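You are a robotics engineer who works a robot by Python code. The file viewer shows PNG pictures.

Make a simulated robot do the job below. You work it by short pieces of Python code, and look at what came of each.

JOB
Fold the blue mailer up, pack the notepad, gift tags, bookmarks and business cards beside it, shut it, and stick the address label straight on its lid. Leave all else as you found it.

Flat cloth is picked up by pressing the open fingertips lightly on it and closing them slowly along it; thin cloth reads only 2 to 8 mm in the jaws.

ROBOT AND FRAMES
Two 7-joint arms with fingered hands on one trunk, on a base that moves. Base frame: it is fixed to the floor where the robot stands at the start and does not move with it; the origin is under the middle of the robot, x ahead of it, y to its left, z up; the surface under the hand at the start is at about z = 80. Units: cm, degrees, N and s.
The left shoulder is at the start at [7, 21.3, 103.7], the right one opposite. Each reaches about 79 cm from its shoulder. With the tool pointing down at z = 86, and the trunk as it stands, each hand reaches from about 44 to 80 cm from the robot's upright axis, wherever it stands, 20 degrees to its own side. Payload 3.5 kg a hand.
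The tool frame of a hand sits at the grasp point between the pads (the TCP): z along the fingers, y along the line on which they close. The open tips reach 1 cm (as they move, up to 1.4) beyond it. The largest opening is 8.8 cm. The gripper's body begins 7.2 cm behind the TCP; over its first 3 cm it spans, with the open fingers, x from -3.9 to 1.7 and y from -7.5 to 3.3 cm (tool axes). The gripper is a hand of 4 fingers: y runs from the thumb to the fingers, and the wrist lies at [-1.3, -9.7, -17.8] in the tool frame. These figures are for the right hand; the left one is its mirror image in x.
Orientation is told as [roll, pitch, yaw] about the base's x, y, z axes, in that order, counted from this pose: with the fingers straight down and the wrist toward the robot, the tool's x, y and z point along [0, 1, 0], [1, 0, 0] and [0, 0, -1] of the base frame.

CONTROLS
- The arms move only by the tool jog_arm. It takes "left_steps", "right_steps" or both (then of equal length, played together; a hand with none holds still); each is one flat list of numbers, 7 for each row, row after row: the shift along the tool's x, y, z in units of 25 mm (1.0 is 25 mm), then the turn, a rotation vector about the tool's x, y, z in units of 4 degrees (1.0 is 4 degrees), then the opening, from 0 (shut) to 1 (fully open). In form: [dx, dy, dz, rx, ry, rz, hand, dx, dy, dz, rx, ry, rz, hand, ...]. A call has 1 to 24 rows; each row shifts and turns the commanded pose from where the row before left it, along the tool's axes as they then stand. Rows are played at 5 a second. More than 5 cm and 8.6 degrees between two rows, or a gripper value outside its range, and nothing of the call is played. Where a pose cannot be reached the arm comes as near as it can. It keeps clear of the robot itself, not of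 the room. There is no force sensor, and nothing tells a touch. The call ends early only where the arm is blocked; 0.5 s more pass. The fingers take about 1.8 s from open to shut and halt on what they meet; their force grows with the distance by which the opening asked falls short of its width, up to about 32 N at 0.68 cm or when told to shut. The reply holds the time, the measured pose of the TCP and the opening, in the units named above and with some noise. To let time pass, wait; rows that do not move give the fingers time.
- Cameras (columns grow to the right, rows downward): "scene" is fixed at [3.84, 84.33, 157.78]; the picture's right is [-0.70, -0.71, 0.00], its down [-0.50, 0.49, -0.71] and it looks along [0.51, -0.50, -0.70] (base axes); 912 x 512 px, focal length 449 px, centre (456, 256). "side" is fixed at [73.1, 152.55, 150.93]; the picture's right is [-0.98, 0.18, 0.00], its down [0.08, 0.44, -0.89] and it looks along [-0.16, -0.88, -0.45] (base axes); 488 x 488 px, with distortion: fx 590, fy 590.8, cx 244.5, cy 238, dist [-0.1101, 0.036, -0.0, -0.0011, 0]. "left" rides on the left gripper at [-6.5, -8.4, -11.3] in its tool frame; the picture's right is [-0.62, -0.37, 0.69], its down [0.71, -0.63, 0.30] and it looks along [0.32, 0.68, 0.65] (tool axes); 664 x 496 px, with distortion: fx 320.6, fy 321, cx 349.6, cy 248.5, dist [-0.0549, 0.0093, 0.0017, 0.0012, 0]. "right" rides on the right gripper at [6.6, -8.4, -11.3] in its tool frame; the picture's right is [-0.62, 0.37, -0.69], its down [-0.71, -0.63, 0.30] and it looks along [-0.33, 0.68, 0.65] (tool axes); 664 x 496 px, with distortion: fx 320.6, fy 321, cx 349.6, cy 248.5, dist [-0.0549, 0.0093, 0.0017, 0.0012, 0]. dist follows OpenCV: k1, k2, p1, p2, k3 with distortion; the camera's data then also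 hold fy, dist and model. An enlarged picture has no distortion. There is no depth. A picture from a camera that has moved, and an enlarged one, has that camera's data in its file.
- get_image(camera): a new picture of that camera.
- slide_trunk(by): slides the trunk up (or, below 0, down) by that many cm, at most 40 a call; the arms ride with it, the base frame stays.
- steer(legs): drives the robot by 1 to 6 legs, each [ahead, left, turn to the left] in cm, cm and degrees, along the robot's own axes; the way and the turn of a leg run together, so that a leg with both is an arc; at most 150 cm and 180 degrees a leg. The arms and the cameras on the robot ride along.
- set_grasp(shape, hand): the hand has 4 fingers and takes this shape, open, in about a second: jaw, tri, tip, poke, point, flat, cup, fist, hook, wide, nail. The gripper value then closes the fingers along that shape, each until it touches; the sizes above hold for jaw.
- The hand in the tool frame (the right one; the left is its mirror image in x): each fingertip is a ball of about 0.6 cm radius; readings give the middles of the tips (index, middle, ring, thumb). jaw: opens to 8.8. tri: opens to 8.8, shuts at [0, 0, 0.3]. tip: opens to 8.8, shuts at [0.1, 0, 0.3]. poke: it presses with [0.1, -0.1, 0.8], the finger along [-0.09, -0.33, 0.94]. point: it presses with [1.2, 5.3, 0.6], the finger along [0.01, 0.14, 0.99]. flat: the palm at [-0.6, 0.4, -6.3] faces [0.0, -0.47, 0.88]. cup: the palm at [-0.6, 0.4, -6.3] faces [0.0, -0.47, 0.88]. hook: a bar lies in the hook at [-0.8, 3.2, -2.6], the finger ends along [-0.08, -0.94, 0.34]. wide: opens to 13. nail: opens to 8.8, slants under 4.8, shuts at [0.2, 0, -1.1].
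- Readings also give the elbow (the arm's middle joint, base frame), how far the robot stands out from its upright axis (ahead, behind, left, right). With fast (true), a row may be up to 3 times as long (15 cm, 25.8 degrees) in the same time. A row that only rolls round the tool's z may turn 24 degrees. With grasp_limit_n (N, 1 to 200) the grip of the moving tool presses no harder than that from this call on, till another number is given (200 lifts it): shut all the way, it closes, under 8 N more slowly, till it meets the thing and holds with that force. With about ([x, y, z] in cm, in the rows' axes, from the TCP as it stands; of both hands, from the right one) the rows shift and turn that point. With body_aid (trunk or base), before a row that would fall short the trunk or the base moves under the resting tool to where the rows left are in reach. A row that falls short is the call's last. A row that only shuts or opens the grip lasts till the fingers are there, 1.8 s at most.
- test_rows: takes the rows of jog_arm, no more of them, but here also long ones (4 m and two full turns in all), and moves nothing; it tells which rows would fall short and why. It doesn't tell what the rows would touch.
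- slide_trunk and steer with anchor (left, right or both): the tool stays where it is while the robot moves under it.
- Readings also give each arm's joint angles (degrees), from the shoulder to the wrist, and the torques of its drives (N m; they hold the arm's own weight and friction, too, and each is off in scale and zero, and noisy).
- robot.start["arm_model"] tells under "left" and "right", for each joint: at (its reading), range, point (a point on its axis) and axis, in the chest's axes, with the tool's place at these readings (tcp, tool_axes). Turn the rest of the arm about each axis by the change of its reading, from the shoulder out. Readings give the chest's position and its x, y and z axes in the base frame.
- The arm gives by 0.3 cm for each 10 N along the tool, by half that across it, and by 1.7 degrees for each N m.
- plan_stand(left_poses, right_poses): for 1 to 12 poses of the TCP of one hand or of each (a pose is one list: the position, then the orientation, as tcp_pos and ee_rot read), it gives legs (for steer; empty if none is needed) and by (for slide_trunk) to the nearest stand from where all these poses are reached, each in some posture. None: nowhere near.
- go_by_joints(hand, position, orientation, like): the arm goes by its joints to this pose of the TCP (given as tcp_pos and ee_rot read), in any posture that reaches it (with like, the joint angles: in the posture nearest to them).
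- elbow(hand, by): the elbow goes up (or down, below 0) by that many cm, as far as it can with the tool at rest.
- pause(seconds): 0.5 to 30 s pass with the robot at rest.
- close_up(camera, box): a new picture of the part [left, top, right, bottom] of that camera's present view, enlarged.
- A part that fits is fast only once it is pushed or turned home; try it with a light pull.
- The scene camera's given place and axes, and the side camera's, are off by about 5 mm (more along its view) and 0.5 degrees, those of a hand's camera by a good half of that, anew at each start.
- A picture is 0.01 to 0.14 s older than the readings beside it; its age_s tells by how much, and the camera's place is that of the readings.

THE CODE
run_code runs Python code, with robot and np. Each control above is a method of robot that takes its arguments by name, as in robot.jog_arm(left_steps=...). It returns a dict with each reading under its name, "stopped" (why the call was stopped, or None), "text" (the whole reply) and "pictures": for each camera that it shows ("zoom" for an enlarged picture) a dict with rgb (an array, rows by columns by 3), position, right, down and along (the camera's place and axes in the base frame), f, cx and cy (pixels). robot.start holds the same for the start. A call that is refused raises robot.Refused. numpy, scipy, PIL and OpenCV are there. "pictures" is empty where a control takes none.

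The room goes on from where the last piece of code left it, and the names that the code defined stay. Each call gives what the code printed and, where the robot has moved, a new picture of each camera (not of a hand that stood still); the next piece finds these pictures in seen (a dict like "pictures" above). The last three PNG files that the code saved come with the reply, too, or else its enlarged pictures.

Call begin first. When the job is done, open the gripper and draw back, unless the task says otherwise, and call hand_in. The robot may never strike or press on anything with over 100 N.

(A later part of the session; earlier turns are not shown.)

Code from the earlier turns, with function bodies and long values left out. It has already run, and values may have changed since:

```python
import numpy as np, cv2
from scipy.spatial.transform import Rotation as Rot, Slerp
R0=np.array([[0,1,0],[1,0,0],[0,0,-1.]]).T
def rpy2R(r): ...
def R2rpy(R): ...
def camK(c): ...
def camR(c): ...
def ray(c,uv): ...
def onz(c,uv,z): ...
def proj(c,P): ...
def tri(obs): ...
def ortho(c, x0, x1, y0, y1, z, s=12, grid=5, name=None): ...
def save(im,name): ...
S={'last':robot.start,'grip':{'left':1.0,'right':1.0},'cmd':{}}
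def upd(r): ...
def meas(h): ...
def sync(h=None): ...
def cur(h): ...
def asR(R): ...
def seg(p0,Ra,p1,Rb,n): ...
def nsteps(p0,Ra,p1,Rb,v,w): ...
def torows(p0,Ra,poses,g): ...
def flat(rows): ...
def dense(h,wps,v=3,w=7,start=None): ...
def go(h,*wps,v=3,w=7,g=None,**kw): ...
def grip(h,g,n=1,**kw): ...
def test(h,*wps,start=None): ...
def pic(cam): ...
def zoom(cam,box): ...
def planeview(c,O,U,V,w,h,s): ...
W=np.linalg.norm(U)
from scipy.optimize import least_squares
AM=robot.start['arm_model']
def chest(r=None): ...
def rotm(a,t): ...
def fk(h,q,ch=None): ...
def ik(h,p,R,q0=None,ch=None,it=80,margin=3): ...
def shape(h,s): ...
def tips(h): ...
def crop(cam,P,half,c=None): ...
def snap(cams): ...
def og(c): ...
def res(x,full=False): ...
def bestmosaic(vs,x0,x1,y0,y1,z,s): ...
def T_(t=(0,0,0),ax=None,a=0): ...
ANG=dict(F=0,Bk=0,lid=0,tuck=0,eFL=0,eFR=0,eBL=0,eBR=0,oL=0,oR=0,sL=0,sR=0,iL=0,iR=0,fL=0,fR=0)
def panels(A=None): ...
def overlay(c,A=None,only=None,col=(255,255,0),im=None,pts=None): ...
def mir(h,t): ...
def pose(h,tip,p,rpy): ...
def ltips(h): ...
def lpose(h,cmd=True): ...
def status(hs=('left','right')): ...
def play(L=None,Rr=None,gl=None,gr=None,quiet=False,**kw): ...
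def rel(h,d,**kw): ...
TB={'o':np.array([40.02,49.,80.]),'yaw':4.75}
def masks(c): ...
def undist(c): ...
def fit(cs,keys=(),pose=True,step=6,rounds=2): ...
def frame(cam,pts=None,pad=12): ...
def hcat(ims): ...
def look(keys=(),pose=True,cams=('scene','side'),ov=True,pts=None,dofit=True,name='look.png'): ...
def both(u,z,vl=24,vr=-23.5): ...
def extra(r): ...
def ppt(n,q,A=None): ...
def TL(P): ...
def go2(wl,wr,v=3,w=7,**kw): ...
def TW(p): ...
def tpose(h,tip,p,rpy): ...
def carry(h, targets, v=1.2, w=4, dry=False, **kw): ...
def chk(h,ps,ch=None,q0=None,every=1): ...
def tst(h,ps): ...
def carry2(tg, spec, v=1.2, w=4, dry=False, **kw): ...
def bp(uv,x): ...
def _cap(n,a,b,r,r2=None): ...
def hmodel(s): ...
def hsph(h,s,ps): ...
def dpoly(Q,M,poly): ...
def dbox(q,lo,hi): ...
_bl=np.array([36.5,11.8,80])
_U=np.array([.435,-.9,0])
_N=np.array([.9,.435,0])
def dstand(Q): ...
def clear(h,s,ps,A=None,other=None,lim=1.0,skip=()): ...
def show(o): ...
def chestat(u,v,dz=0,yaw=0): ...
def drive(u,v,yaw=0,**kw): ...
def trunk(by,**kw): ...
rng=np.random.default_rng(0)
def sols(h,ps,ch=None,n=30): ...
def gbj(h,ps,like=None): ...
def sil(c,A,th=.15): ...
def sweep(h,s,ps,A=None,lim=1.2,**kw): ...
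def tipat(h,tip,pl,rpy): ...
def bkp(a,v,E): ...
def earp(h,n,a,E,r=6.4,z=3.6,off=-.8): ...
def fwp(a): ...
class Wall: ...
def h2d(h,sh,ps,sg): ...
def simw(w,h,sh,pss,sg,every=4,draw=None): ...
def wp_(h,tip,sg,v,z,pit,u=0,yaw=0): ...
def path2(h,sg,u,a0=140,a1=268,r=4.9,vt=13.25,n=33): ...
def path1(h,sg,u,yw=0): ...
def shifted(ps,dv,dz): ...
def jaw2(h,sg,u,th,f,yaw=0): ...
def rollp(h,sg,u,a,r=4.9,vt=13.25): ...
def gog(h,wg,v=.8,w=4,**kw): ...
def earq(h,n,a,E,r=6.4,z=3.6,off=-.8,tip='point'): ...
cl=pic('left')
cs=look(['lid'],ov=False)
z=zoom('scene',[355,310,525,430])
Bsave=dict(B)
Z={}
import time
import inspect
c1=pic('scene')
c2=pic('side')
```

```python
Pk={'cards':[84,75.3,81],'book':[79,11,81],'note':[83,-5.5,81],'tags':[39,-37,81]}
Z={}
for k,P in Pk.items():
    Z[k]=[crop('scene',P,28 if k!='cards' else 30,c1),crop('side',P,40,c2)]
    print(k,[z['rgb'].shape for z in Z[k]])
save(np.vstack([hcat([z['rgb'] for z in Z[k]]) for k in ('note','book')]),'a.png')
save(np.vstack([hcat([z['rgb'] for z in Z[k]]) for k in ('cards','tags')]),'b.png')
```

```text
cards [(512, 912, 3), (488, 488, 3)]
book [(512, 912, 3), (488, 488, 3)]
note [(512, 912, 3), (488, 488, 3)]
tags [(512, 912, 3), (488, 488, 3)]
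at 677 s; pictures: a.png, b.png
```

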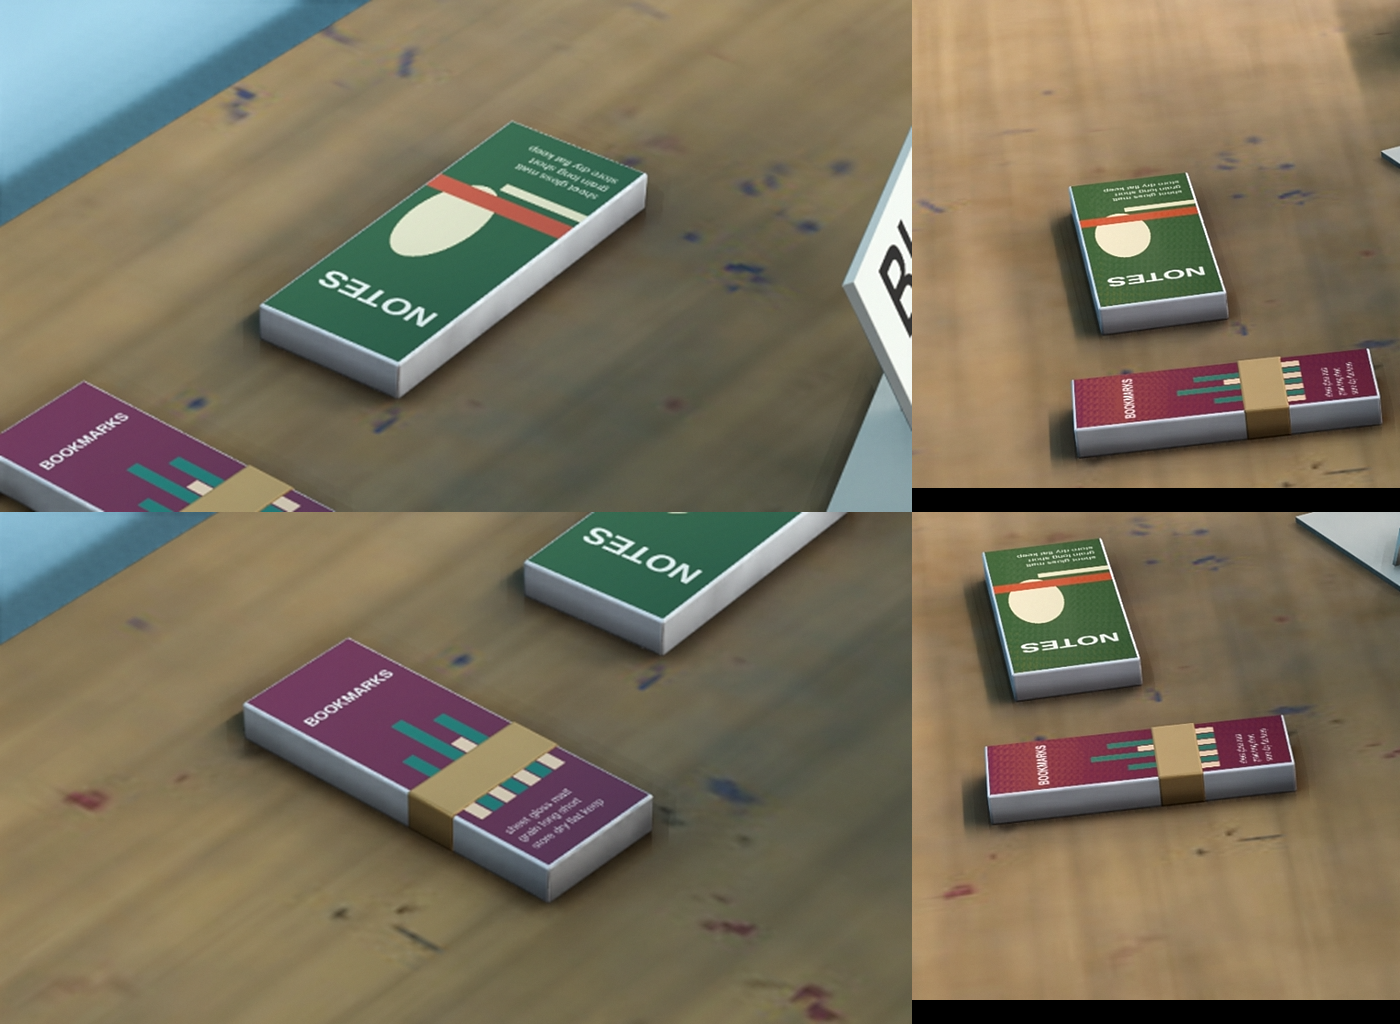

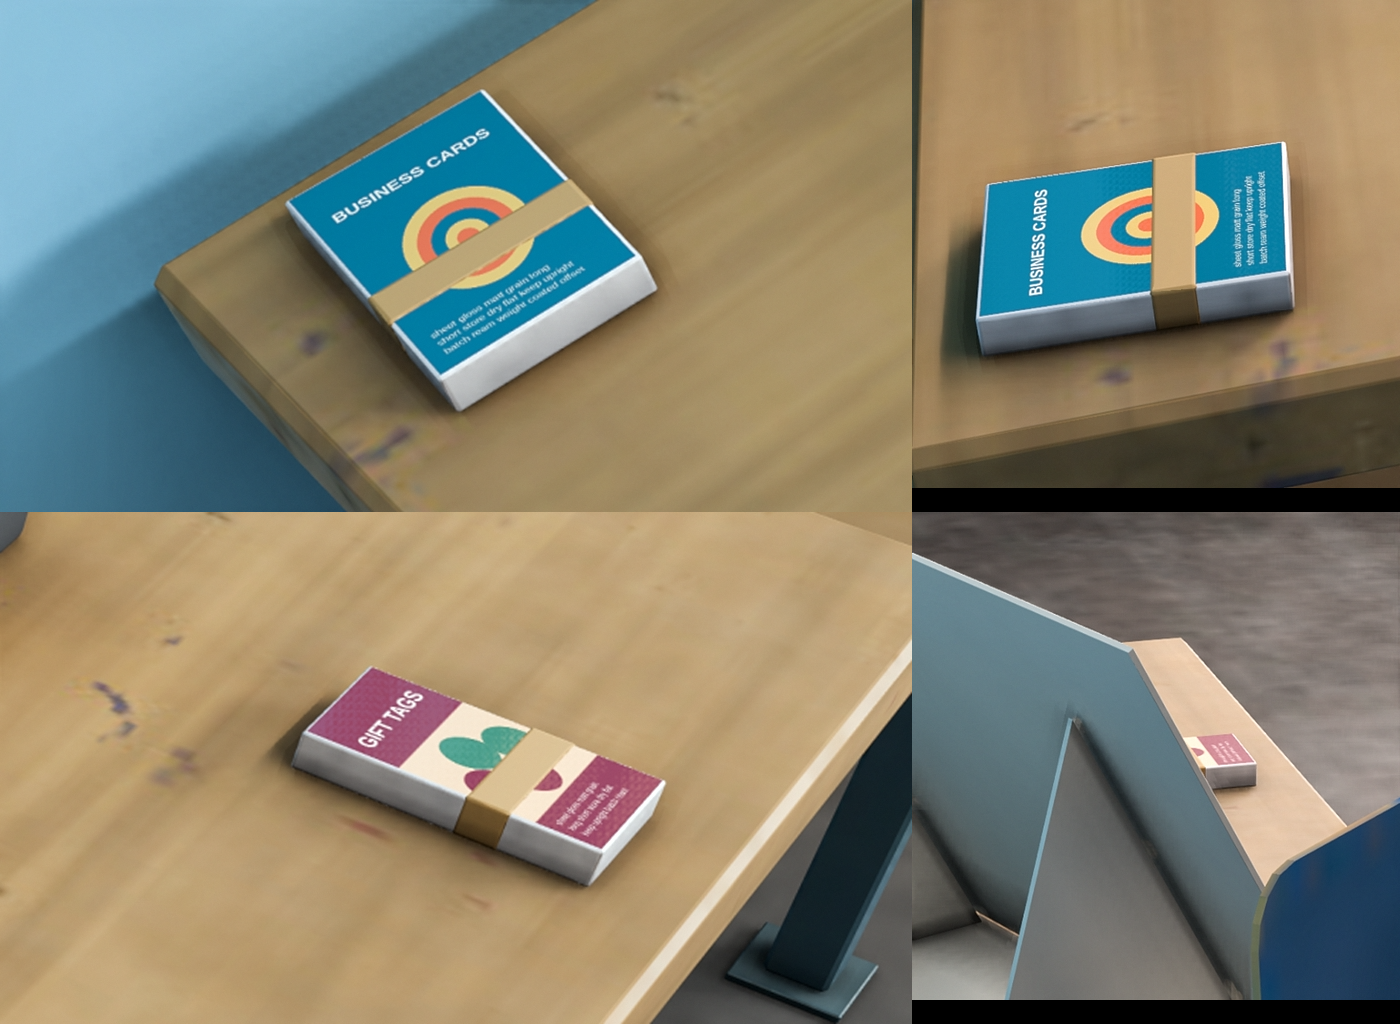

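```python
def cub(x):
    cx,cy,yaw,l,w,h=x[:6]; R=Rot.from_euler('z',yaw,degrees=True).as_matrix()
    return lambda a,b,c: TW(np.array([cx,cy,0])+R@np.array([a*l/2,b*w/2,c*h]))
def fitc(obs,x0):
    def res(x):
        f=cub(x); return np.concatenate([(proj(c,f(*k))[0]-uv)/c['f']*130 for c,k,uv in obs])
    o=least_squares(res,x0); print(o.x,'rms',np.sqrt((o.fun**2).mean()).round(3)); return o.x
PK={}
s,d=Z['note']; o=np.array([912,0])
# long axis along table v; a=+1 -> +v end (NOTES end), b=+1 -> -u side
PK['note']=fitc([(s,(1,-1,1),(260,306)),(s,(1,1,1),(398,366)),(s,(-1,1,1),(647,173)),(s,(-1,-1,1),(512,121)),(s,(1,1,0),(398,399)),(s,(1,-1,0),(261,338)),(s,(-1,1,0),(646,205)),
 (d,(1,-1,1),np.array((1098,308))-o),(d,(1,1,1),np.array((1227,293))-o),(d,(-1,1,1),np.array((1188,172))-o),(d,(-1,-1,1),np.array((1069,187))-o),(d,(1,1,0),np.array((1228,318))-o),(d,(1,-1,0),np.array((1102,335))-o)],[39,-58,90,14,6.5,1.7])
s,d=Z['book']; o1=np.array([0,512]); o2=np.array([912,512])
PK['book']=fitc([(s,(1,1,1),(244,704)-o1),(s,(1,-1,1),(349,638)-o1),(s,(-1,-1,1),(653,797)-o1),(s,(-1,1,1),(548,868)-o1),(s,(-1,1,0),(549,903)-o1),(s,(1,1,0),(245,737)-o1),(s,(-1,-1,0),(652,831)-o1),
 (d,(1,1,1),(987,795)-o2),(d,(1,-1,1),(985,746)-o2),(d,(-1,-1,1),(1283,715)-o2),(d,(-1,1,1),(1295,763)-o2),(d,(1,1,0),(990,824)-o2),(d,(-1,1,0),(1295,790)-o2)],[35,-41,0,13,5.3,1.7])
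s,d=Z['cards']
PK['cards']=fitc([(s,(1,1,1),(285,203)),(s,(1,-1,1),(483,90)),(s,(-1,-1,1),(640,256)),(s,(-1,1,1),(443,379)),(s,(-1,1,0),(461,411)),(s,(-1,-1,0),(657,289)),
 (d,(1,1,1),(976,317)-o),(d,(1,-1,1),(987,183)-o),(d,(-1,-1,1),(1285,142)-o),(d,(-1,1,1),(1291,272)-o),(d,(1,1,0),(982,355)-o),(d,(-1,1,0),(1294,308)-o)],[46,22,0,8.7,5.5,1.7])
s,d=Z['tags']
PK['tags']=fitc([(s,(1,1,1),(299,738)-o1),(s,(1,-1,1),(371,667)-o1),(s,(-1,-1,1),(666,781)-o1),(s,(-1,1,1),(601,853)-o1),(s,(-1,1,0),(588,885)-o1),(s,(1,1,0),(292,767)-o1),(s,(-1,-1,0),(653,813)-o1),
 (d,(-1,1,1),(1256,764)-o2),(d,(-1,1,0),(1256,785)-o2),(d,(-1,-1,1),(1239,734)-o2)],[-7,-86,0,9.5,5.5,1.7])
print(S['last']['text'])
```

```text
[ 38.89 -58.53  92.77  14.77   5.74   1.21] rms 0.041
[ 36.52 -41.36  -1.29  12.95   4.92   1.24] rms 0.04
[46.61 22.09 -2.79  8.44  5.39  1.33] rms 0.033
[ -8.46 -86.47  -1.09   9.9    5.28   1.16] rms 0.069
time_s: 676.6
left_tcp_pos: [22.95, 81.94, 99.83]
left_ee_rot: [0.0, -0.3, 4.8]
left_grip_width: 8.3
left_shape: jaw
left_fingertips: [[-0.51, 4.87, 0.19], [0.97, 5.02, 0.37], [2.39, 4.95, 0.12], [-0.01, -5.01, 0.09]]
left_joint angles: [168.8, 42.8, 29.9, 112.0, 52.8, -17.0, -30.9]
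left_joint torques: [7.78, -5.64, 4.36, -4.64, -0.4, 0.32, -0.01]
left_elbow: [-12.79, 90.91, 122.57]
right_tcp_pos: [17.95, 37.28, 97.89]
right_ee_rot: [0.1, 0.3, 24.4]
right_grip_width: 2.7
right_shape: jaw
right_fingertips: [[0.49, 1.94, 0.33], [-0.86, 1.83, 0.28], [-2.24, 1.92, -0.01], [-0.01, -1.98, 0.19]]
right_joint angles: [158.2, 48.4, 61.9, 133.1, 61.7, -15.3, -21.4]
right_joint torques: [6.69, -5.2, 4.1, -3.62, -0.38, 0.59, 0.11]
right_elbow: [-3.36, 9.52, 120.57]
left joints allow a turn about the tool's z of: [170.0, -110.0]
trunk travel left (down, up): [-57.3, 26.7]
robot x, y, heading: [-22.71, 49.52, 4.8]
stands out: [54.9, 26.5, 48.1, 48.8]
chest position: [-22.71, 49.54, 100.83]
chest axes: [[0.9964, 0.0844, -0.0019], [-0.0844, 0.9964, -0.0006], [0.0019, 0.0007, 1.0]]
at 677 s; pictures: none, as the robot has not moved
```

```python
for h in ['left']:
    print(np.array(AM[h]['range']).tolist()); p,R,pts,ax=fk(h,S['last'][h+'_joint angles']); print(TL(pts),TL(p),TL(S['last'][h+'_elbow']))
print(np.array(AM['right']['range']).tolist())
c1=pic('scene'); c2=pic('side')
for uv in [(193,305),(538,96),(718,159),(380,508)]: print(uv,TL(onz(c1,uv,80)))
for uv in [(66,163),(59,447),(446,374)]: print(uv,TL(onz(c2,uv,80)))
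z1=zoom('scene',[560,100,700,190]); z2=zoom('side',[140,130,220,210]); save(hcat([z1['rgb'],z2['rgb']]),'a.png')
z3=zoom('scene',[480,0,912,300]); save(z3['rgb'],'b.png')
z4=zoom('side',[0,0,244,244]); save(z4['rgb'],'c.png')
```

```text
[[-66.0, 170.0], [-23.0, 147.0], [-147.0, 147.0], [2.0, 144.0], [-84.0, 84.0], [-115.0, 115.0], [-172.0, 172.0]]
[[-55.73  20.31  20.84]
 [-55.74  27.06  20.82]
 [-54.5   33.09  27.19]
 [-48.94  46.09  42.52]
 [-29.9   34.39  42.05]
 [-24.27  35.46  37.64]
 [-20.93  35.45  33.27]] [-14.46  34.15  19.93] [-49.16  46.14  42.57]
[[-66.0, 170.0], [-23.0, 147.0], [-147.0, 147.0], [2.0, 144.0], [-84.0, 84.0], [-115.0, 115.0], [-172.0, 172.0]]
(193, 305) [52.86 27.54  0.  ]
(538, 96) [  51.66 -110.67    0.  ]
(718, 159) [ -16.49 -109.99    0.  ]
(380, 508) [-9.26 28.57  0.  ]
(66, 163) [  52.78 -110.26    0.  ]
(59, 447) [53.04 27.8   0.  ]
(446, 374) [-15.69  28.03   0.  ]
at 677 s; pictures: a.png, b.png, c.png
```

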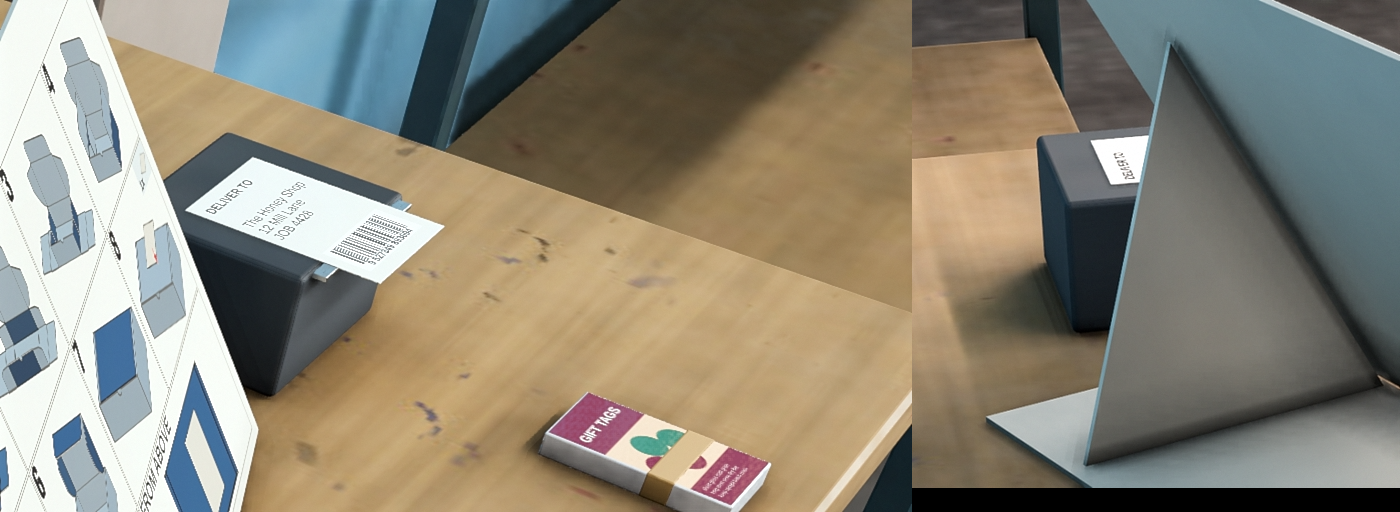

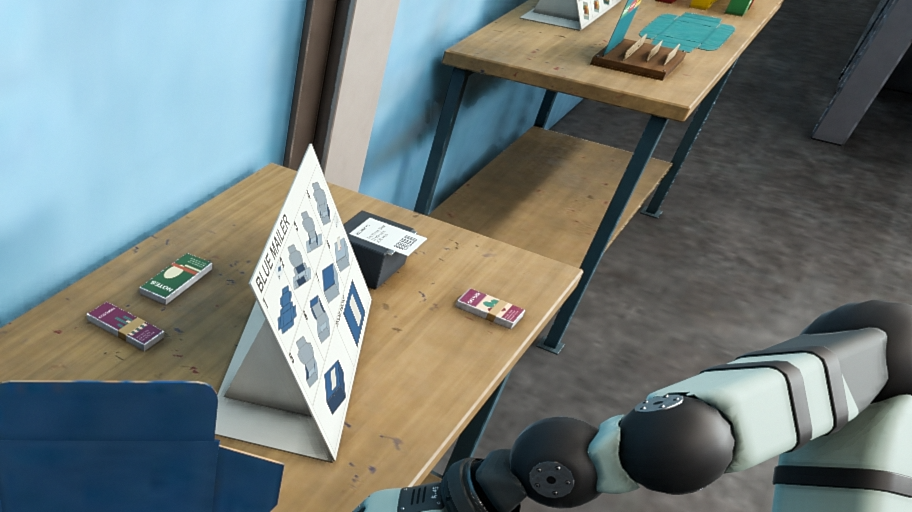

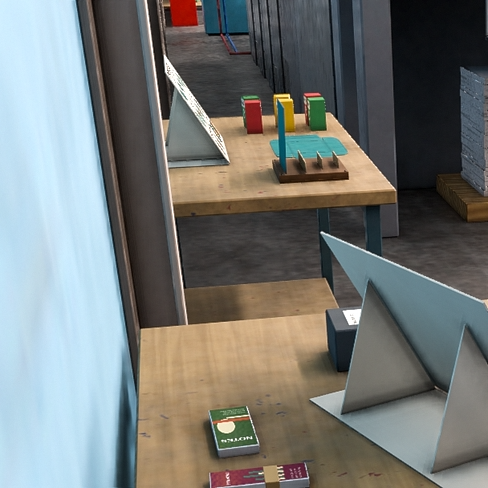

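```python
src='''
def armsph(h,q,ch):
    p,R,pts,ax=fk(h,q,ch); L=_cap('up',pts[1],pts[3],6,5.5)[::4]+[('elb',pts[3],6.0)]+_cap('fore',pts[3],pts[4],5,4.3)[::3]+[('j5',pts[4],5.0),('j6',pts[5],4.5)]
    return [l[0] for l in L],np.array([l[1] for l in L]),np.array([l[2] for l in L])
def aclear(h,q,ch,box=True):
    n,Q,r=armsph(h,q,ch); T=TL(Q); o={}
    D={'stand':dstand(Q)-r,'wall':53-T[:,0]-r,'table':dbox(T,[-16.2,-110.5,-4],[53,28.6,0])-r,'disp':dbox(T,[8,-95,0],[27,-78,11])-r}
    if box: D['box']=np.min([dpoly(Lc(Q),M,p) for k,(M,p) in panels().items() if k in('lid','tuck','fL','fR','F','oL','oR')],0)-r
    for k,d in D.items(): i=d.argmin(); o[k]=(round(float(d[i]),1),n[i])
    return o
def jm(h,q):
    lo,hi=np.array(AM[h]['range']).T; m=np.minimum(q-lo,hi-q); return m
def search(h,ps,stands,n=4,top=8,box=True):
    out=[]; lo,hi=np.array(AM[h]['range']).T
    for (u,v,yaw,dz) in stands:
        ch=chestat(u,v,dz,yaw); sh=ch[0]+ch[1]@[7,21.3*(1 if h=='left' else -1),0]
        wr=ps[0]+ps[1]@mir(h,[-1.3,-9.7,-17.8])
        if not 22<np.linalg.norm(wr-sh)<62: continue
        for k in range(n):
            q0=np.array([140,45,30,80,30,0,0.])+rng.normal(size=7)*[30,20,50,20,35,35,50]
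            q,e=ik(h,*ps,q0,ch,it=40)
            if e>.1: continue
            c=aclear(h,q,ch,box); m=jm(h,q); sc=min(min(v_[0] for v_ in c.values())*2.5,np.delete(m,3).min(),m[3]*.7)
            out.append((sc,(u,v,yaw,dz),q,c))
    out.sort(key=lambda x:-x[0]); seen_=set(); k=0
    for sc,st,q,c in out:
        if st in seen_: continue
        seen_.add(st); print(round(sc,1),st,q.round().astype(int).tolist(),{a:b for a,b in c.items() if b[0]<12}); k+=1
        if k>=top: break
    return out
'''
open('h13.py','w').write(src); exec(src)
print(chest()[0], chestat(-62.5,5.7)[0])
import itertools
t0=time.time()
x=PK['note']
for h,yaws in (('left',[-30,-50,-70,-90]),('right',[10,30,50,70,90])):
    print(h)
    ps=tpose(h,'tcp',[x[0],x[1],1.2],[0,0,x[2]-90])
    search(h,ps,list(itertools.product([-44.5],range(-90,-10,10),yaws,[0,10,20])),n=3)
print(time.time()-t0)
```

```text
[-22.71  49.54 100.83] [-22.54  49.52 103.8 ]
left
-1.8 (-44.5, -50, -70, 10) [115, 74, 19, 55, 35, 2, -26] {'stand': (-0.7, 'fore')}
-2.5 (-44.5, -60, -70, 10) [147, 74, -34, 62, 15, -3, -17] {'stand': (-1.0, 'fore')}
-2.5 (-44.5, -60, -70, 20) [66, 77, 43, 43, 11, -4, -18] {'stand': (-1.0, 'fore')}
-3.5 (-44.5, -50, -70, 20) [70, 64, 41, 36, 20, -5, -13] {'stand': (-1.4, 'fore')}
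-4.5 (-44.5, -60, -50, 10) [101, 53, 25, 50, 28, -5, -22] {'stand': (-1.8, 'fore')}
-4.5 (-44.5, -50, -90, 10) [152, 76, -75, 58, -6, -8, 14] {'stand': (-1.8, 'fore')}
-4.5 (-44.5, -50, -90, 20) [147, 110, 8, 28, 30, 5, -60] {'stand': (-1.8, 'fore')}
-4.8 (-44.5, -40, -90, 10) [146, 79, -35, 51, 23, -8, -7] {'stand': (-1.9, 'fore')}
right
-3.8 (-44.5, -50, 70, 10) [117, 68, -54, 56, -27, -3, 13] {'stand': (-1.5, 'fore')}
-4.0 (-44.5, -60, 70, 20) [77, 63, -6, 42, -11, -5, 16] {'stand': (-1.6, 'fore')}
-4.5 (-44.5, -60, 70, 10) [132, 68, -31, 62, 5, -5, -9] {'stand': (-1.8, 'fore')}
-5.0 (-44.5, -60, 90, 10) [167, 81, -106, 53, -26, -5, 16] {'stand': (-2.0, 'fore')}
-5.2 (-44.5, -50, 70, 20) [55, 73, 11, 33, -21, -7, 13] {'stand': (-2.1, 'fore')}
-6.0 (-44.5, -70, 90, 10) [165, 77, -75, 57, 0, -8, 1] {'stand': (-2.4, 'fore')}
-6.2 (-44.5, -70, 70, 10) [112, 70, 16, 54, 29, -2, -24] {'stand': (-2.5, 'fore')}
-6.8 (-44.5, -70, 90, 20) [157, 105, -21, 29, 23, -4, -45] {'stand': (-2.7, 'fore')}
12.849239826202393
at 677 s; pictures: none, as the robot has not moved
```

```python
def optst(h,psf,x0,lo_,hi_,q0=None,tries=6,box=True,show_=3):
    # x=(u,v,yaw,dz,extra)
    lo,hi=np.array(AM[h]['range']).T; res_=[]
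    def res(z):
        q=z[:7]; x=z[7:]; ch=chestat(x[0],x[1],x[3],x[2]); p,R=psf(x[4]); pp,RR,pts,ax=fk(h,q,ch)
        n,Q,r=armsph(h,q,ch); T=TL(Q)
        ds=[(dstand(Q)-r).min(),(53-T[:,0]-r).min(),(dbox(T,[8,-95,0],[27,-78,11])-r).min(),(dbox(T,[-16.2,-110.5,-4],[53,28.6,0])-r).min()]
        m=np.minimum(q-lo,hi-q); m[3]*=.6
        return np.r_[10*(p-pp),200*Rot.from_matrix(R@RR.T).as_rotvec(),np.maximum(9-np.array(ds),0),.2*np.maximum(25-m,0),.02*x[4]]
    for k in range(tries):
        q=np.clip(np.array([120,60,10,60,10,0,0.])+rng.normal(size=7)*[25,15,35,10,20,20,30],lo+5,hi-5) if q0 is None else np.array(q0,float)
        x=np.clip(np.array(x0,float)+rng.normal(size=5)*[2,8,15,4,5],np.array(lo_)+1e-3,np.array(hi_)-1e-3)
        o=least_squares(res,np.r_[q,x],bounds=(np.r_[lo,lo_],np.r_[hi,hi_]),x_scale=[5]*7+[2,2,5,2,5],max_nfev=80,diff_step=1e-4)
        res_.append((o.cost,o.x))
    res_.sort(key=lambda a:a[0])
    for c,z in res_[:show_]:
        x=z[7:]; print(h,round(c,1),'x',x.round(1),'q',z[:7].round().astype(int).tolist(),{a:b for a,b in aclear(h,z[:7],chestat(x[0],x[1],x[3],x[2]),box).items() if b[0]<14})
    return res_[0][1]
def gpose(h,k,roll=0,z=1.0,flip=0,d=0):
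    x=PK[k]; yaw=x[2]-90+flip; R=Rot.from_euler('z',yaw,degrees=True)*Rot.from_euler('x',roll,degrees=True)
    Rw=Rot.from_euler('z',TB['yaw'],degrees=True).as_matrix()@R.as_matrix()@R0
    a=np.radians(x[2]); return TW([x[0]+d*np.cos(a),x[1]+d*np.sin(a),z])-Rw@mir(h,[-.2,0,.25]),Rw
t0=time.time()
for h,y0 in (('left',-65),('right',65)):
    for rl in ((-1,1),(-35,35)):
        optst(h,lambda r:gpose(h,'note',r),[-43,-55,y0,12,0],[-60,-100,-100,-5,rl[0]],[-43,0,100,23,rl[1]],tries=3,show_=2)
print('right end')
for h,y0 in (('left',40),('right',130)):
    optst(h,lambda r:gpose(h,'note',r),[18,-138,y0,8,0],[-10,-160,0,-5,-35],[22,-138,170,23,35],tries=3,show_=2)
print(time.time()-t0)
```

```text
left 34.6 x [-43.  -52.2 -72.8  14.2  -1. ] q [115, 84, 19, 59, 30, 8, -29] {'stand': (0.7, 'fore')}
left 34.8 x [-43.  -52.7 -71.4  13.6  -1. ] q [118, 83, 17, 60, 30, 7, -29] {'stand': (0.7, 'fore')}
left 29.6 x [-43.  -43.1 -72.   13.5 -20.7] q [110, 76, 10, 60, 8, 2, -4] {'stand': (1.3, 'fore'), 'table': (13.0, 'j6')}
left 30.6 x [-43.  -46.8 -70.2  15.2 -14.5] q [98, 77, 27, 58, 15, 3, -14] {'stand': (1.2, 'fore'), 'table': (13.8, 'j6')}
right 38.9 x [-43.  -51.9  72.5  15.1  -1. ] q [87, 63, -47, 54, -33, 9, 32] {'stand': (0.2, 'fore')}
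right 47.0 x [-43.  -61.   70.1  14.8  -1. ] q [119, 74, -10, 61, 12, 0, -16] {'stand': (-0.6, 'j5')}
right 30.8 x [-43.  -46.4  70.1  13.9 -22.2] q [111, 67, -34, 62, 4, 1, -7] {'stand': (1.2, 'fore'), 'table': (13.7, 'j6')}
right 31.0 x [-43.  -48.2  71.7  16.5 -21.6] q [103, 71, -20, 57, 8, 2, -11] {'stand': (1.2, 'fore'), 'table': (13.7, 'j6')}
right end
left 13.7 x [  19.6 -140.3   15.4   11.3   35. ] q [75, 39, -71, 51, -49, 47, -14] {'stand': (4.4, 'j6'), 'wall': (12.3, 'elb'), 'table': (11.9, 'j6'), 'disp': (6.8, 'j6')}
left 21.2 x [  22.  -147.3   14.2   -0.4   31.4] q [102, 79, 50, 26, 25, -38, -134] {'stand': (3.8, 'j5'), 'table': (12.5, 'j6'), 'disp': (5.9, 'j5')}
right 13.5 x [   5.4 -138.8  142.8    2.8   29.5] q [140, 100, 47, 52, 59, 48, -1] {'stand': (4.6, 'j6'), 'table': (11.7, 'j6'), 'disp': (6.4, 'j6')}
right 15.3 x [  10.7 -142.   148.2   -1.6   32.5] q [110, 96, 74, 48, 63, 45, 5] {'stand': (4.9, 'j5'), 'table': (11.2, 'j6'), 'disp': (5.5, 'j6')}
21.557515382766724
at 677 s; pictures: none, as the robot has not moved
```

```python
def standpts():
    f=lambda a,s:_bl+_U*a+_N*(s*.485)+np.array([0,0,s*.875])
    return np.array([f(0,0),f(0,29.7),f(42,29.7),f(42,0)]),np.array([_bl,_bl+_N*19.5,_bl+_N*19.5+_U*42,_bl+_U*42])
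def drawpoly(c,P,im=None,col=(255,255,0)):
    im=c['rgb'].copy() if im is None else im
    for i in range(len(P)):
        q=P[i]+np.linspace(0,1,8)[:,None]*(P[(i+1)%len(P)]-P[i]); d=(q-c['position'])@camR(c)
        if (d[:,2]<1).any() or (np.abs(d[:,:2]/d[:,2:]).max()>1.6): continue
        cv2.polylines(im,[(proj(c,q)*16).astype(np.int32)],False,col,1,cv2.LINE_AA,4)
    return im
print('top right',TL(tri([(z3,(311,143)),(z4,(321,232))])[0]),tri([(z3,(311,143)),(z4,(321,232))])[1],TL(standpts()[0]))
def gpose(h,k,roll=0,z=1.0,flip=0,d=0):
    x=PK[k]; yaw=x[2]-90+flip; R=Rot.from_euler('z',yaw,degrees=True)*Rot.from_euler('x',roll,degrees=True)
    Rw=Rot.from_euler('z',TB['yaw'],degrees=True).as_matrix()@R.as_matrix()@R0
    a=np.radians(x[2]); return TW([x[0]+d*np.cos(a),x[1]+d*np.sin(a),z])-Rw@mir(h,[-.2,0,.25]),Rw
t0=time.time()
for h,y0 in (('left',-65),('right',65)):
    for fl in (0,-12):
        optst(h,lambda r:gpose(h,'note',r,d=4.5,flip=fl),[-43,-35,y0,12,0],[-60,-100,-100,-5,-30],[-43,0,100,23,30],tries=2,show_=1)
print('book')
for h,y0,fl in (('left',-65,0),('right',65,180),('right',65,0)):
    optst(h,lambda r:gpose(h,'book',r,d=-1,flip=fl),[-43,-25,y0,12,0],[-60,-100,-100,-5,-20],[-43,0,100,23,20],tries=2,show_=1)
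print(time.time()-t0)
```

```text
top right [ 22.67 -70.58  26.19] [0.11, 0.11] [[ -6.59 -36.78   0.  ]
 [  6.85 -31.61  25.99]
 [ 21.93 -70.79  25.99]
 [  8.49 -75.96   0.  ]]
left 21.2 x [-43.  -40.9 -71.8  15.3 -15.8] q [103, 76, 17, 59, 11, 3, -8] {'stand': (2.5, 'fore'), 'table': (13.6, 'j6')}
left 19.3 x [-43.  -41.8 -72.1  15.7 -10.1] q [104, 73, 6, 56, 2, -4, -13] {'stand': (2.8, 'fore')}
right 21.7 x [-43.  -40.5  72.   14.2 -22.8] q [111, 70, -37, 61, 2, 2, -7] {'stand': (2.5, 'fore'), 'table': (13.6, 'j6')}
right 19.8 x [-43.  -42.3  72.8  15.3 -16.3] q [107, 73, -27, 56, 9, -4, 2] {'stand': (2.7, 'fore')}
book
left 0.1 x [-43.  -14.4 -71.9   2.5  17.3] q [114, 72, 37, 50, 26, -30, -114] {'stand': (9.0, 'fore'), 'box': (0.6, 'up')}
right 50.8 x [-43.  -52.5  72.4  13.7 -15.1] q [103, 80, 2, 48, -28, -32, -85] {'stand': (-1.0, 'fore')}
right 0.0 x [-43.  -14.5  72.2   2.4  12.2] q [108, 69, -81, 52, -32, -32, 116] {'stand': (9.0, 'fore'), 'table': (13.9, 'j6'), 'box': (0.6, 'up')}
26.928228855133057
at 677 s; pictures: none, as the robot has not moved
```

```python
sync()
trunk(18)
print(TL(cur('left')[0]),TL(cur('right')[0]))
drive(-62,-41,-72)
print(TL(cur('left')[0]),TL(cur('right')[0]),S['last']['stands out'])
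```

```text
trunk None  118.91
[-14.35  34.2   37.73] [-22.99  -9.61  35.83]
drive None  [-62.11 -40.54] -71.5
[-19.85 -77.95  37.79] [-64.59 -83.55  35.82] [55.0, 26.5, 48.0, 49.0]
at 685 s; pictures: scene, right, left, side
```

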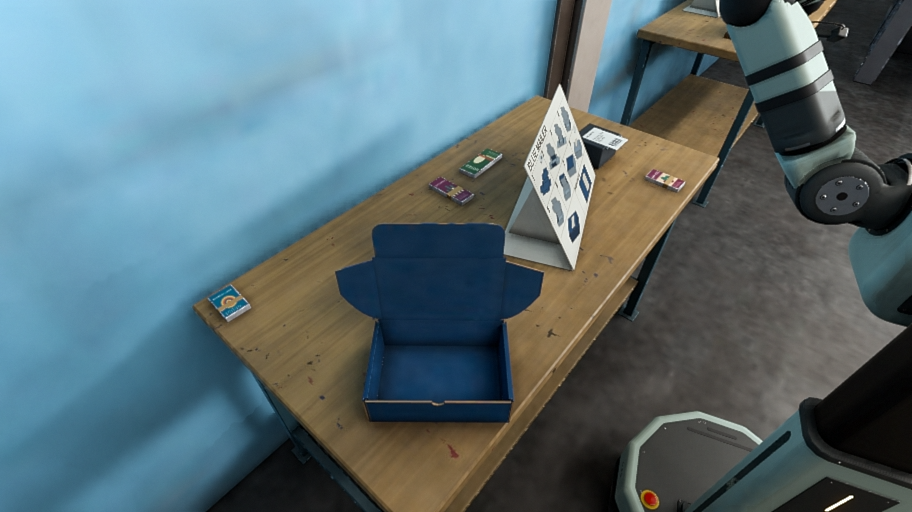

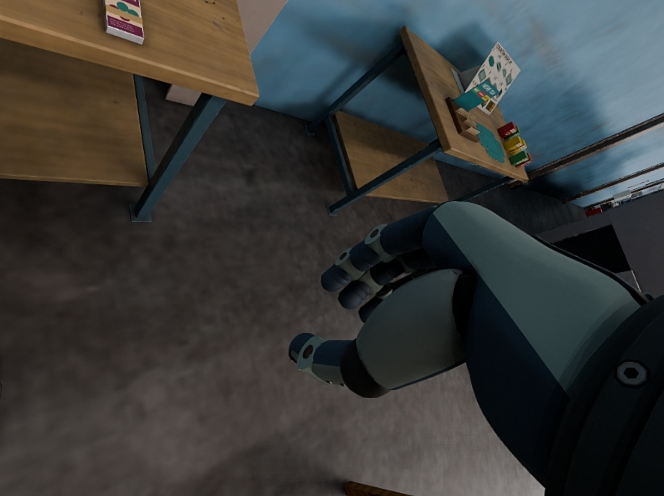

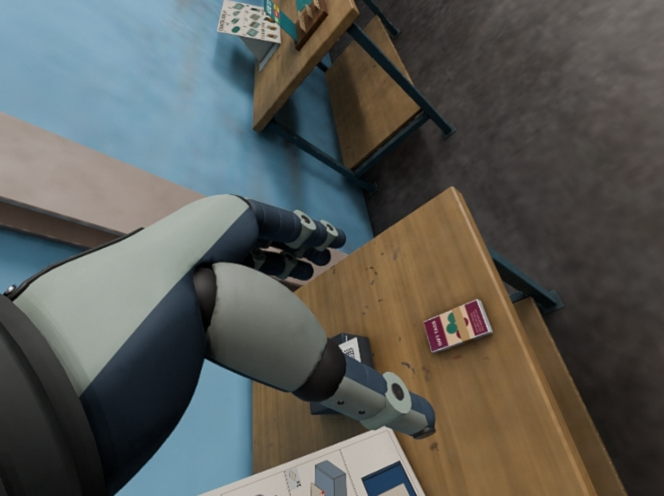

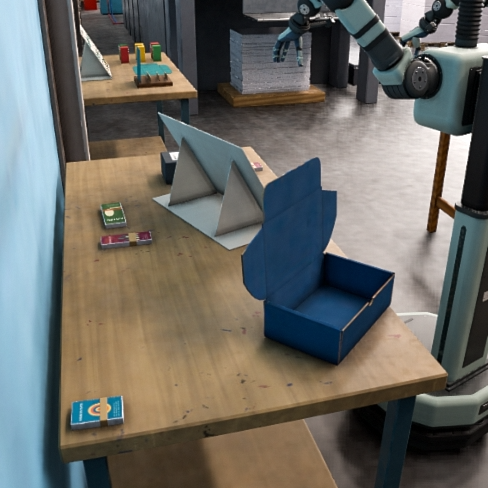

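```python
drive(-44,-41,-72)
print(TL(cur('left')[0]),S['last']['left_joint angles'])
G=gpose('left','note',-10,d=4.5,flip=-5)
up=lambda ps,dz:(ps[0]+[0,0,dz],ps[1])
wps=[tpose('left','tcp',[12,-62,38],[0,0,-30]),up(G,33),up(G,15),up(G,5),G]
ps=dense('left',wps)
tst('left',ps)
q=None
for w_ in wps:
    q,e=ik('left',*w_,q); print(q.round(),e,aclear('left',q,chest()))
```

```text
drive None  [-44.02 -41.22] -71.5
[ -1.86 -78.38  37.78] [168.4, 42.8, 30.5, 111.8, 53.6, -17.1, -31.2]
left left hand would fall short: row 3, 4, 5, 6, 7, 8, 9, 10, 11, 12, 13, 14, 15, 16, 17, 18, 19, 20, 21, 22, 23, 24 (row 3: joint 1, 5 at its end (1 is at the shoulder); short by 0.6 cm and 1.0 degrees; another posture of the arm reaches the last pose; with body_aid the robot looks for a place from which the rows are in reach)
[167.  42.  19.  94.  81. -17. -25.] 7.02 {'stand': (23.8, 'up'), 'wall': (41.6, 'j6'), 'table': (33.2, 'up'), 'disp': (42.3, 'j6'), 'box': (29.4, 'up')}
[162.  66.  19.  43.  70.  -3. -53.] 0.0 {'stand': (17.8, 'up'), 'wall': (19.4, 'j6'), 'table': (33.2, 'up'), 'disp': (45.1, 'j6'), 'box': (28.9, 'up')}
[165.  91.  19.  59.  57.  18. -56.] 0.01 {'stand': (6.3, 'elb'), 'wall': (19.4, 'j6'), 'table': (29.1, 'j6'), 'disp': (31.9, 'j6'), 'box': (22.8, 'elb')}
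[167. 102.  10.  59.  43.  20. -61.] 1.3 {'stand': (0.7, 'elb'), 'wall': (20.1, 'j6'), 'table': (19.0, 'j6'), 'disp': (27.8, 'j6'), 'box': (20.5, 'elb')}
[167. 109.  10.  57.  36.  21. -68.] 2.59 {'stand': (-2.5, 'fore'), 'wall': (20.9, 'j6'), 'table': (13.9, 'j6'), 'disp': (27.3, 'j6'), 'box': (19.5, 'elb')}
at 687 s; pictures: scene, right, left, side
```

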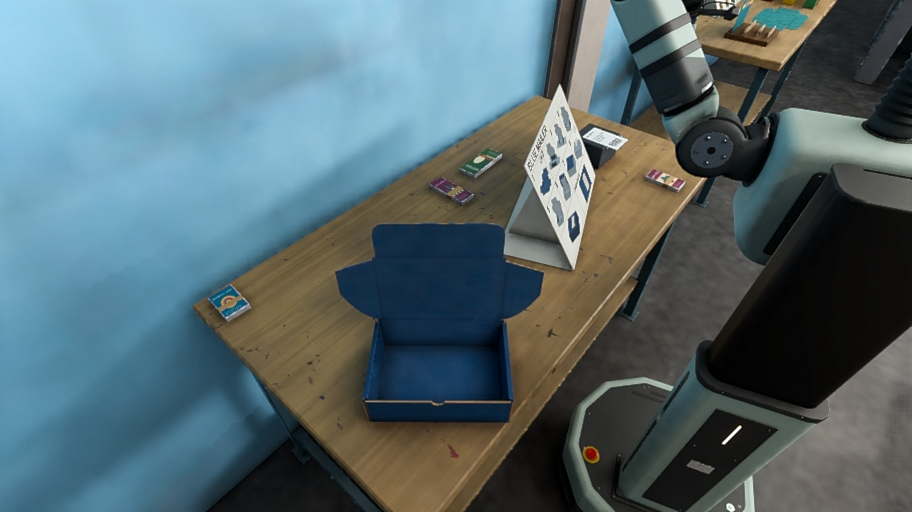

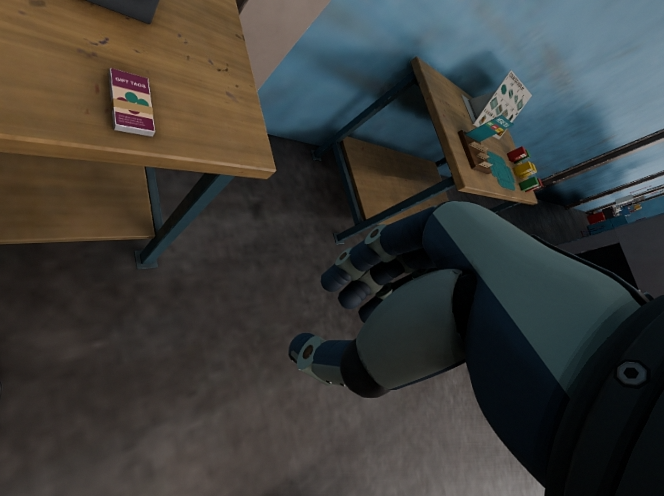

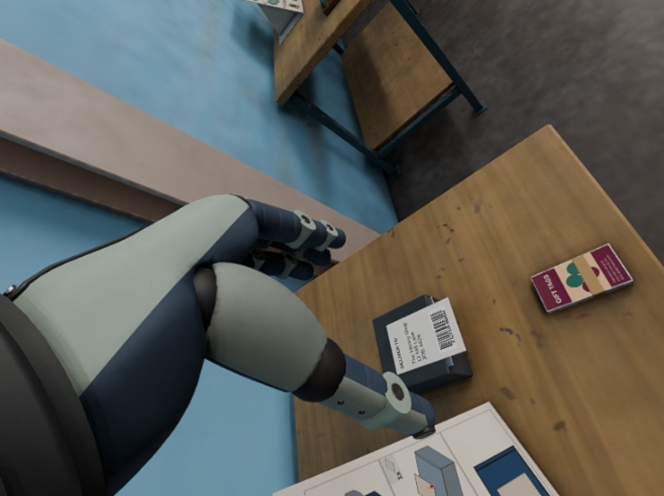

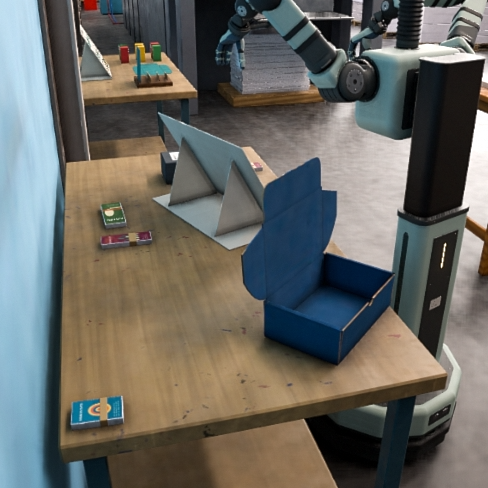

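```python
ZD=[zoom('left',[350,270,500,400]),zoom('scene',[560,100,700,190])]; ZT=[zoom('left',[510,220,650,330]),zoom('right',[80,50,190,150])]
save(hcat([z['rgb'] for z in ZD]),'a.png'); save(hcat([z['rgb'] for z in ZT]),'b.png')
q=np.array([104,73,6,56,2,-4,-13.])
for dz in (0,3,6,10,15,20,25,30,35):
    q,e=ik('left',*up(G,dz),q); print(dz,q.round(),e,aclear('left',q,chest())['stand'])
qh=q
q0=np.array(S['last']['left_joint angles'])
for t in np.linspace(0,1,7):
    qq=q0+(qh-q0)*t; p,R,_,_=fk('left',qq); print(TL(p),R2rpy(R).round(),aclear('left',qq,chest())['stand'])
```

```text
0 [101.  70.   9.  53.   8.  -3.  -6.] 0.01 (1.5, 'fore')
3 [117.  73.   3.  58.  14.  -3. -12.] 0.03 (3.6, 'j5')
6 [132.  74.  -5.  61.  20.  -2. -18.] 0.03 (5.7, 'j5')
10 [150.  73. -15.  64.  26.  -3. -21.] 0.0 (8.1, 'j6')
15 [162.  69. -23.  67.  30.  -6. -21.] 0.02 (11.3, 'j6')
20 [167.  63. -26.  67.  33. -10. -20.] 0.03 (14.5, 'j6')
25 [167.  56. -30.  67.  31. -18. -16.] 0.01 (18.2, 'j6')
30 [167.  50. -33.  64.  29. -26. -14.] 0.01 (20.9, 'up')
35 [166.  46. -33.  58.  31. -34. -14.] 0.01 (21.7, 'up')
[ -1.88 -78.12  37.85] [  0.  -0. -67.] (23.9, 'up')
[  4.8  -77.98  36.67] [ -6.   2. -55.] (23.6, 'up')
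[ 12.14 -76.33  35.47] [-10.   4. -42.] (23.2, 'up')
[ 19.7  -73.    34.51] [-12.   5. -30.] (22.1, 'j6')
[ 26.95 -67.99  34.12] [-12.   5. -18.] (21.7, 'j6')
[ 33.41 -61.56  34.62] [-12.   3.  -7.] (22.0, 'up')
[ 38.66 -54.18  36.28] [-10.  -0.   3.] (21.7, 'up')
at 687 s; pictures: a.png, b.png
```

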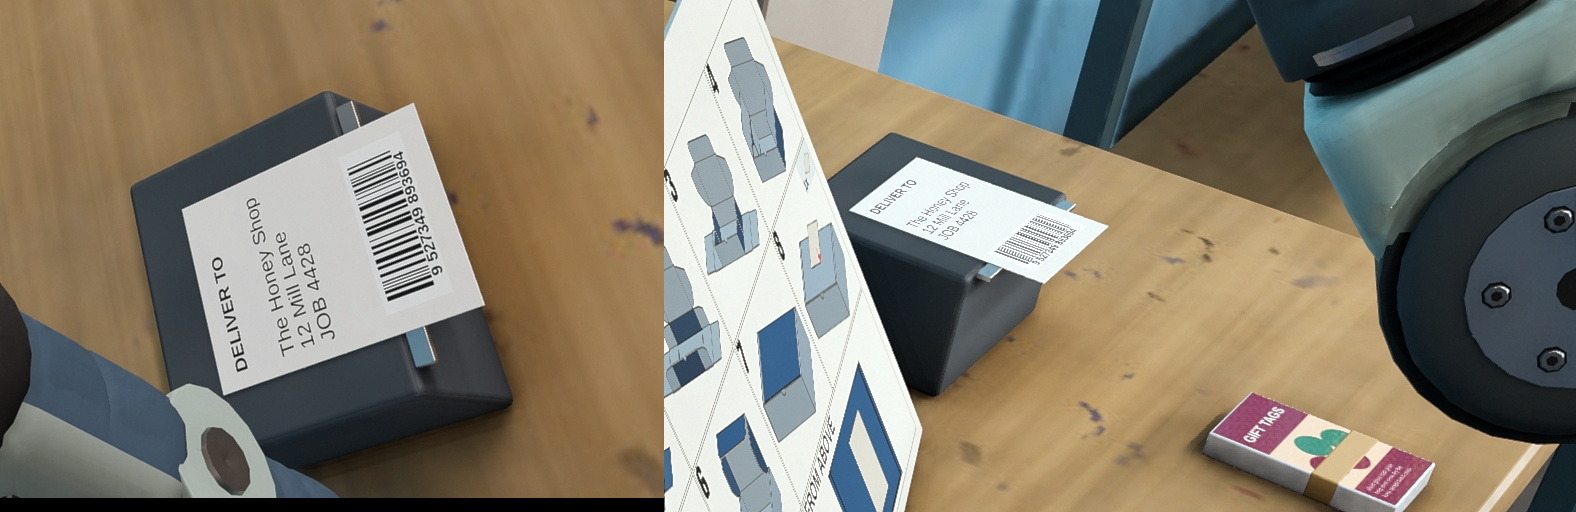

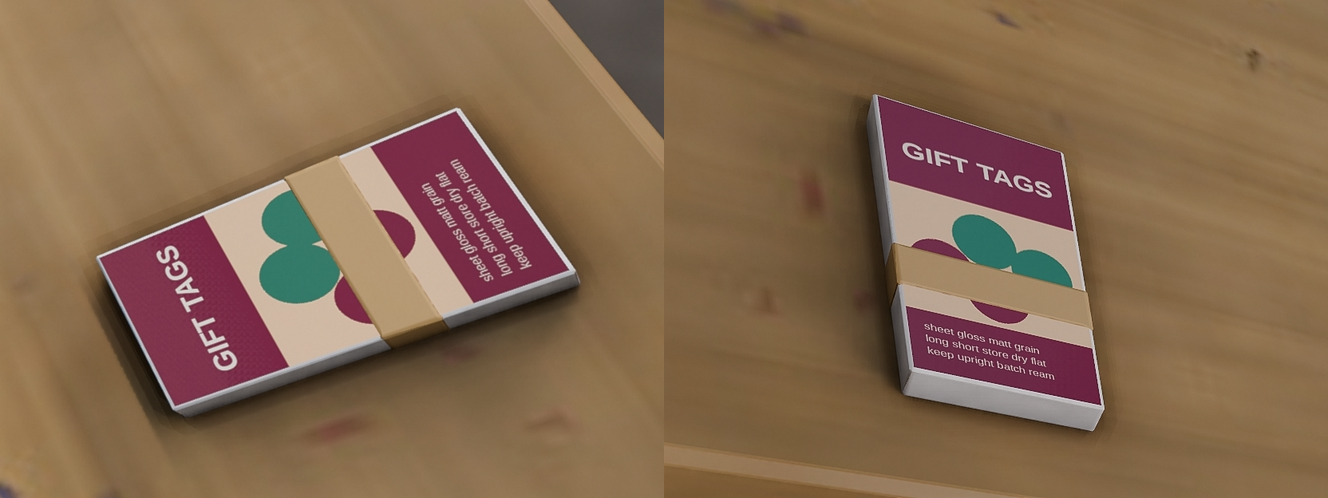

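```python
gbj('left',up(G,35),like=qh)
def acl(h='left'):
    q=np.array(S['last'][h+'_joint angles']); o=aclear(h,q,chest()); print('arm',q.round().astype(int).tolist(),{a:b for a,b in o.items() if b[0]<15},'chest z',chest()[0][2]); return o
acl()
for dz in (25,17,12):
    go('left',up(G,dz),quiet=True,v=2); acl()
```

```text
gbj None 
L [71.89 -7.62 36.27] [-10.2   0.1  47.5] w 8.3 err [0. 0. 0.] 0.0 idx [75.58 -4.39 36.16] th [ 68.53 -11.33  36.19] J [166, 47, -32, 58, 32, -34, -15]
arm [166, 47, -32, 58, 32, -34, -15] {} chest z 118.87
arm [165, 51, -38, 70, 21, -20, -8] {} chest z 118.9
arm [156, 57, -36, 71, 15, -11, -5] {'stand': (12.4, 'j5')} chest z 118.89
arm [148, 62, -30, 69, 13, -7, -5] {'stand': (8.9, 'j5')} chest z 118.77
at 694 s; pictures: scene, left, side
```

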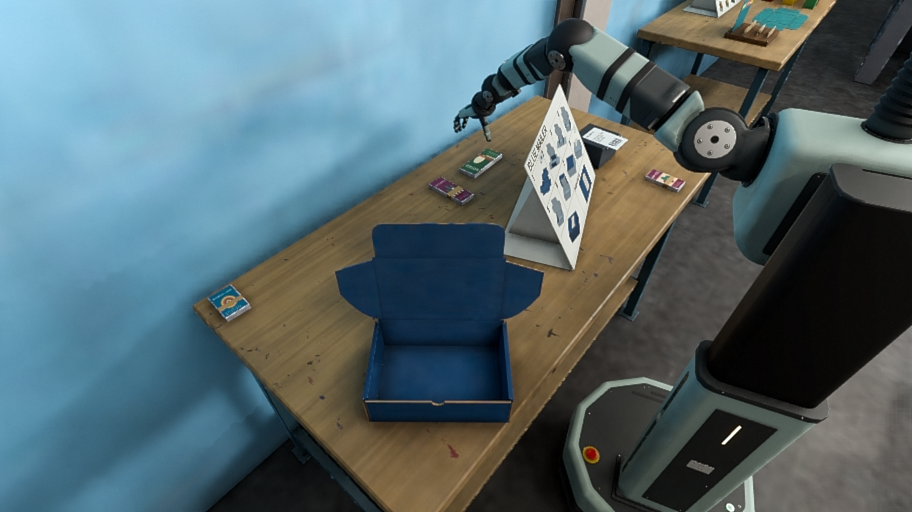

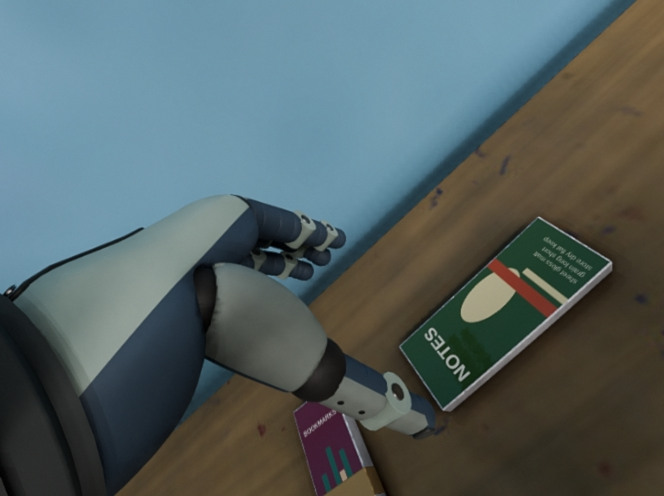

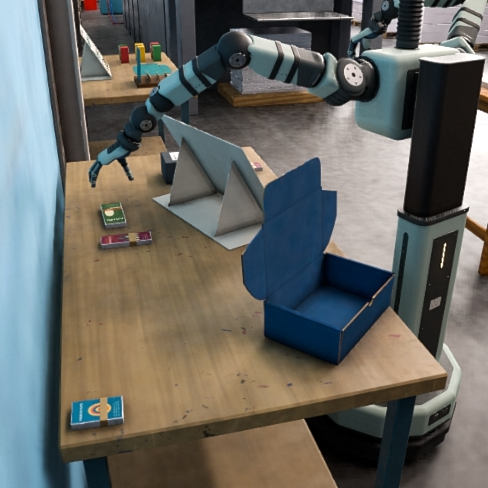

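```python
def top(k): f=cub(PK[k]); return np.array([f(1,1,1),f(1,-1,1),f(-1,-1,1),f(-1,1,1)])
c=pic('left')
print(TL(top('note')))
for uv in [(446,409),(400,348),(539,217),(611,262)]: print(TL(onz(c,uv,81.21)))
z=zoom('left',[380,200,640,430]); save(drawpoly(z,top('note')),'a.png')
```

```text
[[ 35.66 -51.29   1.21]
 [ 41.4  -51.01   1.21]
 [ 42.11 -65.77   1.21]
 [ 36.38 -66.05   1.21]]
[ 35.98 -51.67   1.21]
[ 41.61 -51.15   1.21]
[ 42.43 -65.88   1.21]
[ 36.8  -66.13   1.21]
at 694 s; pictures: a.png
```

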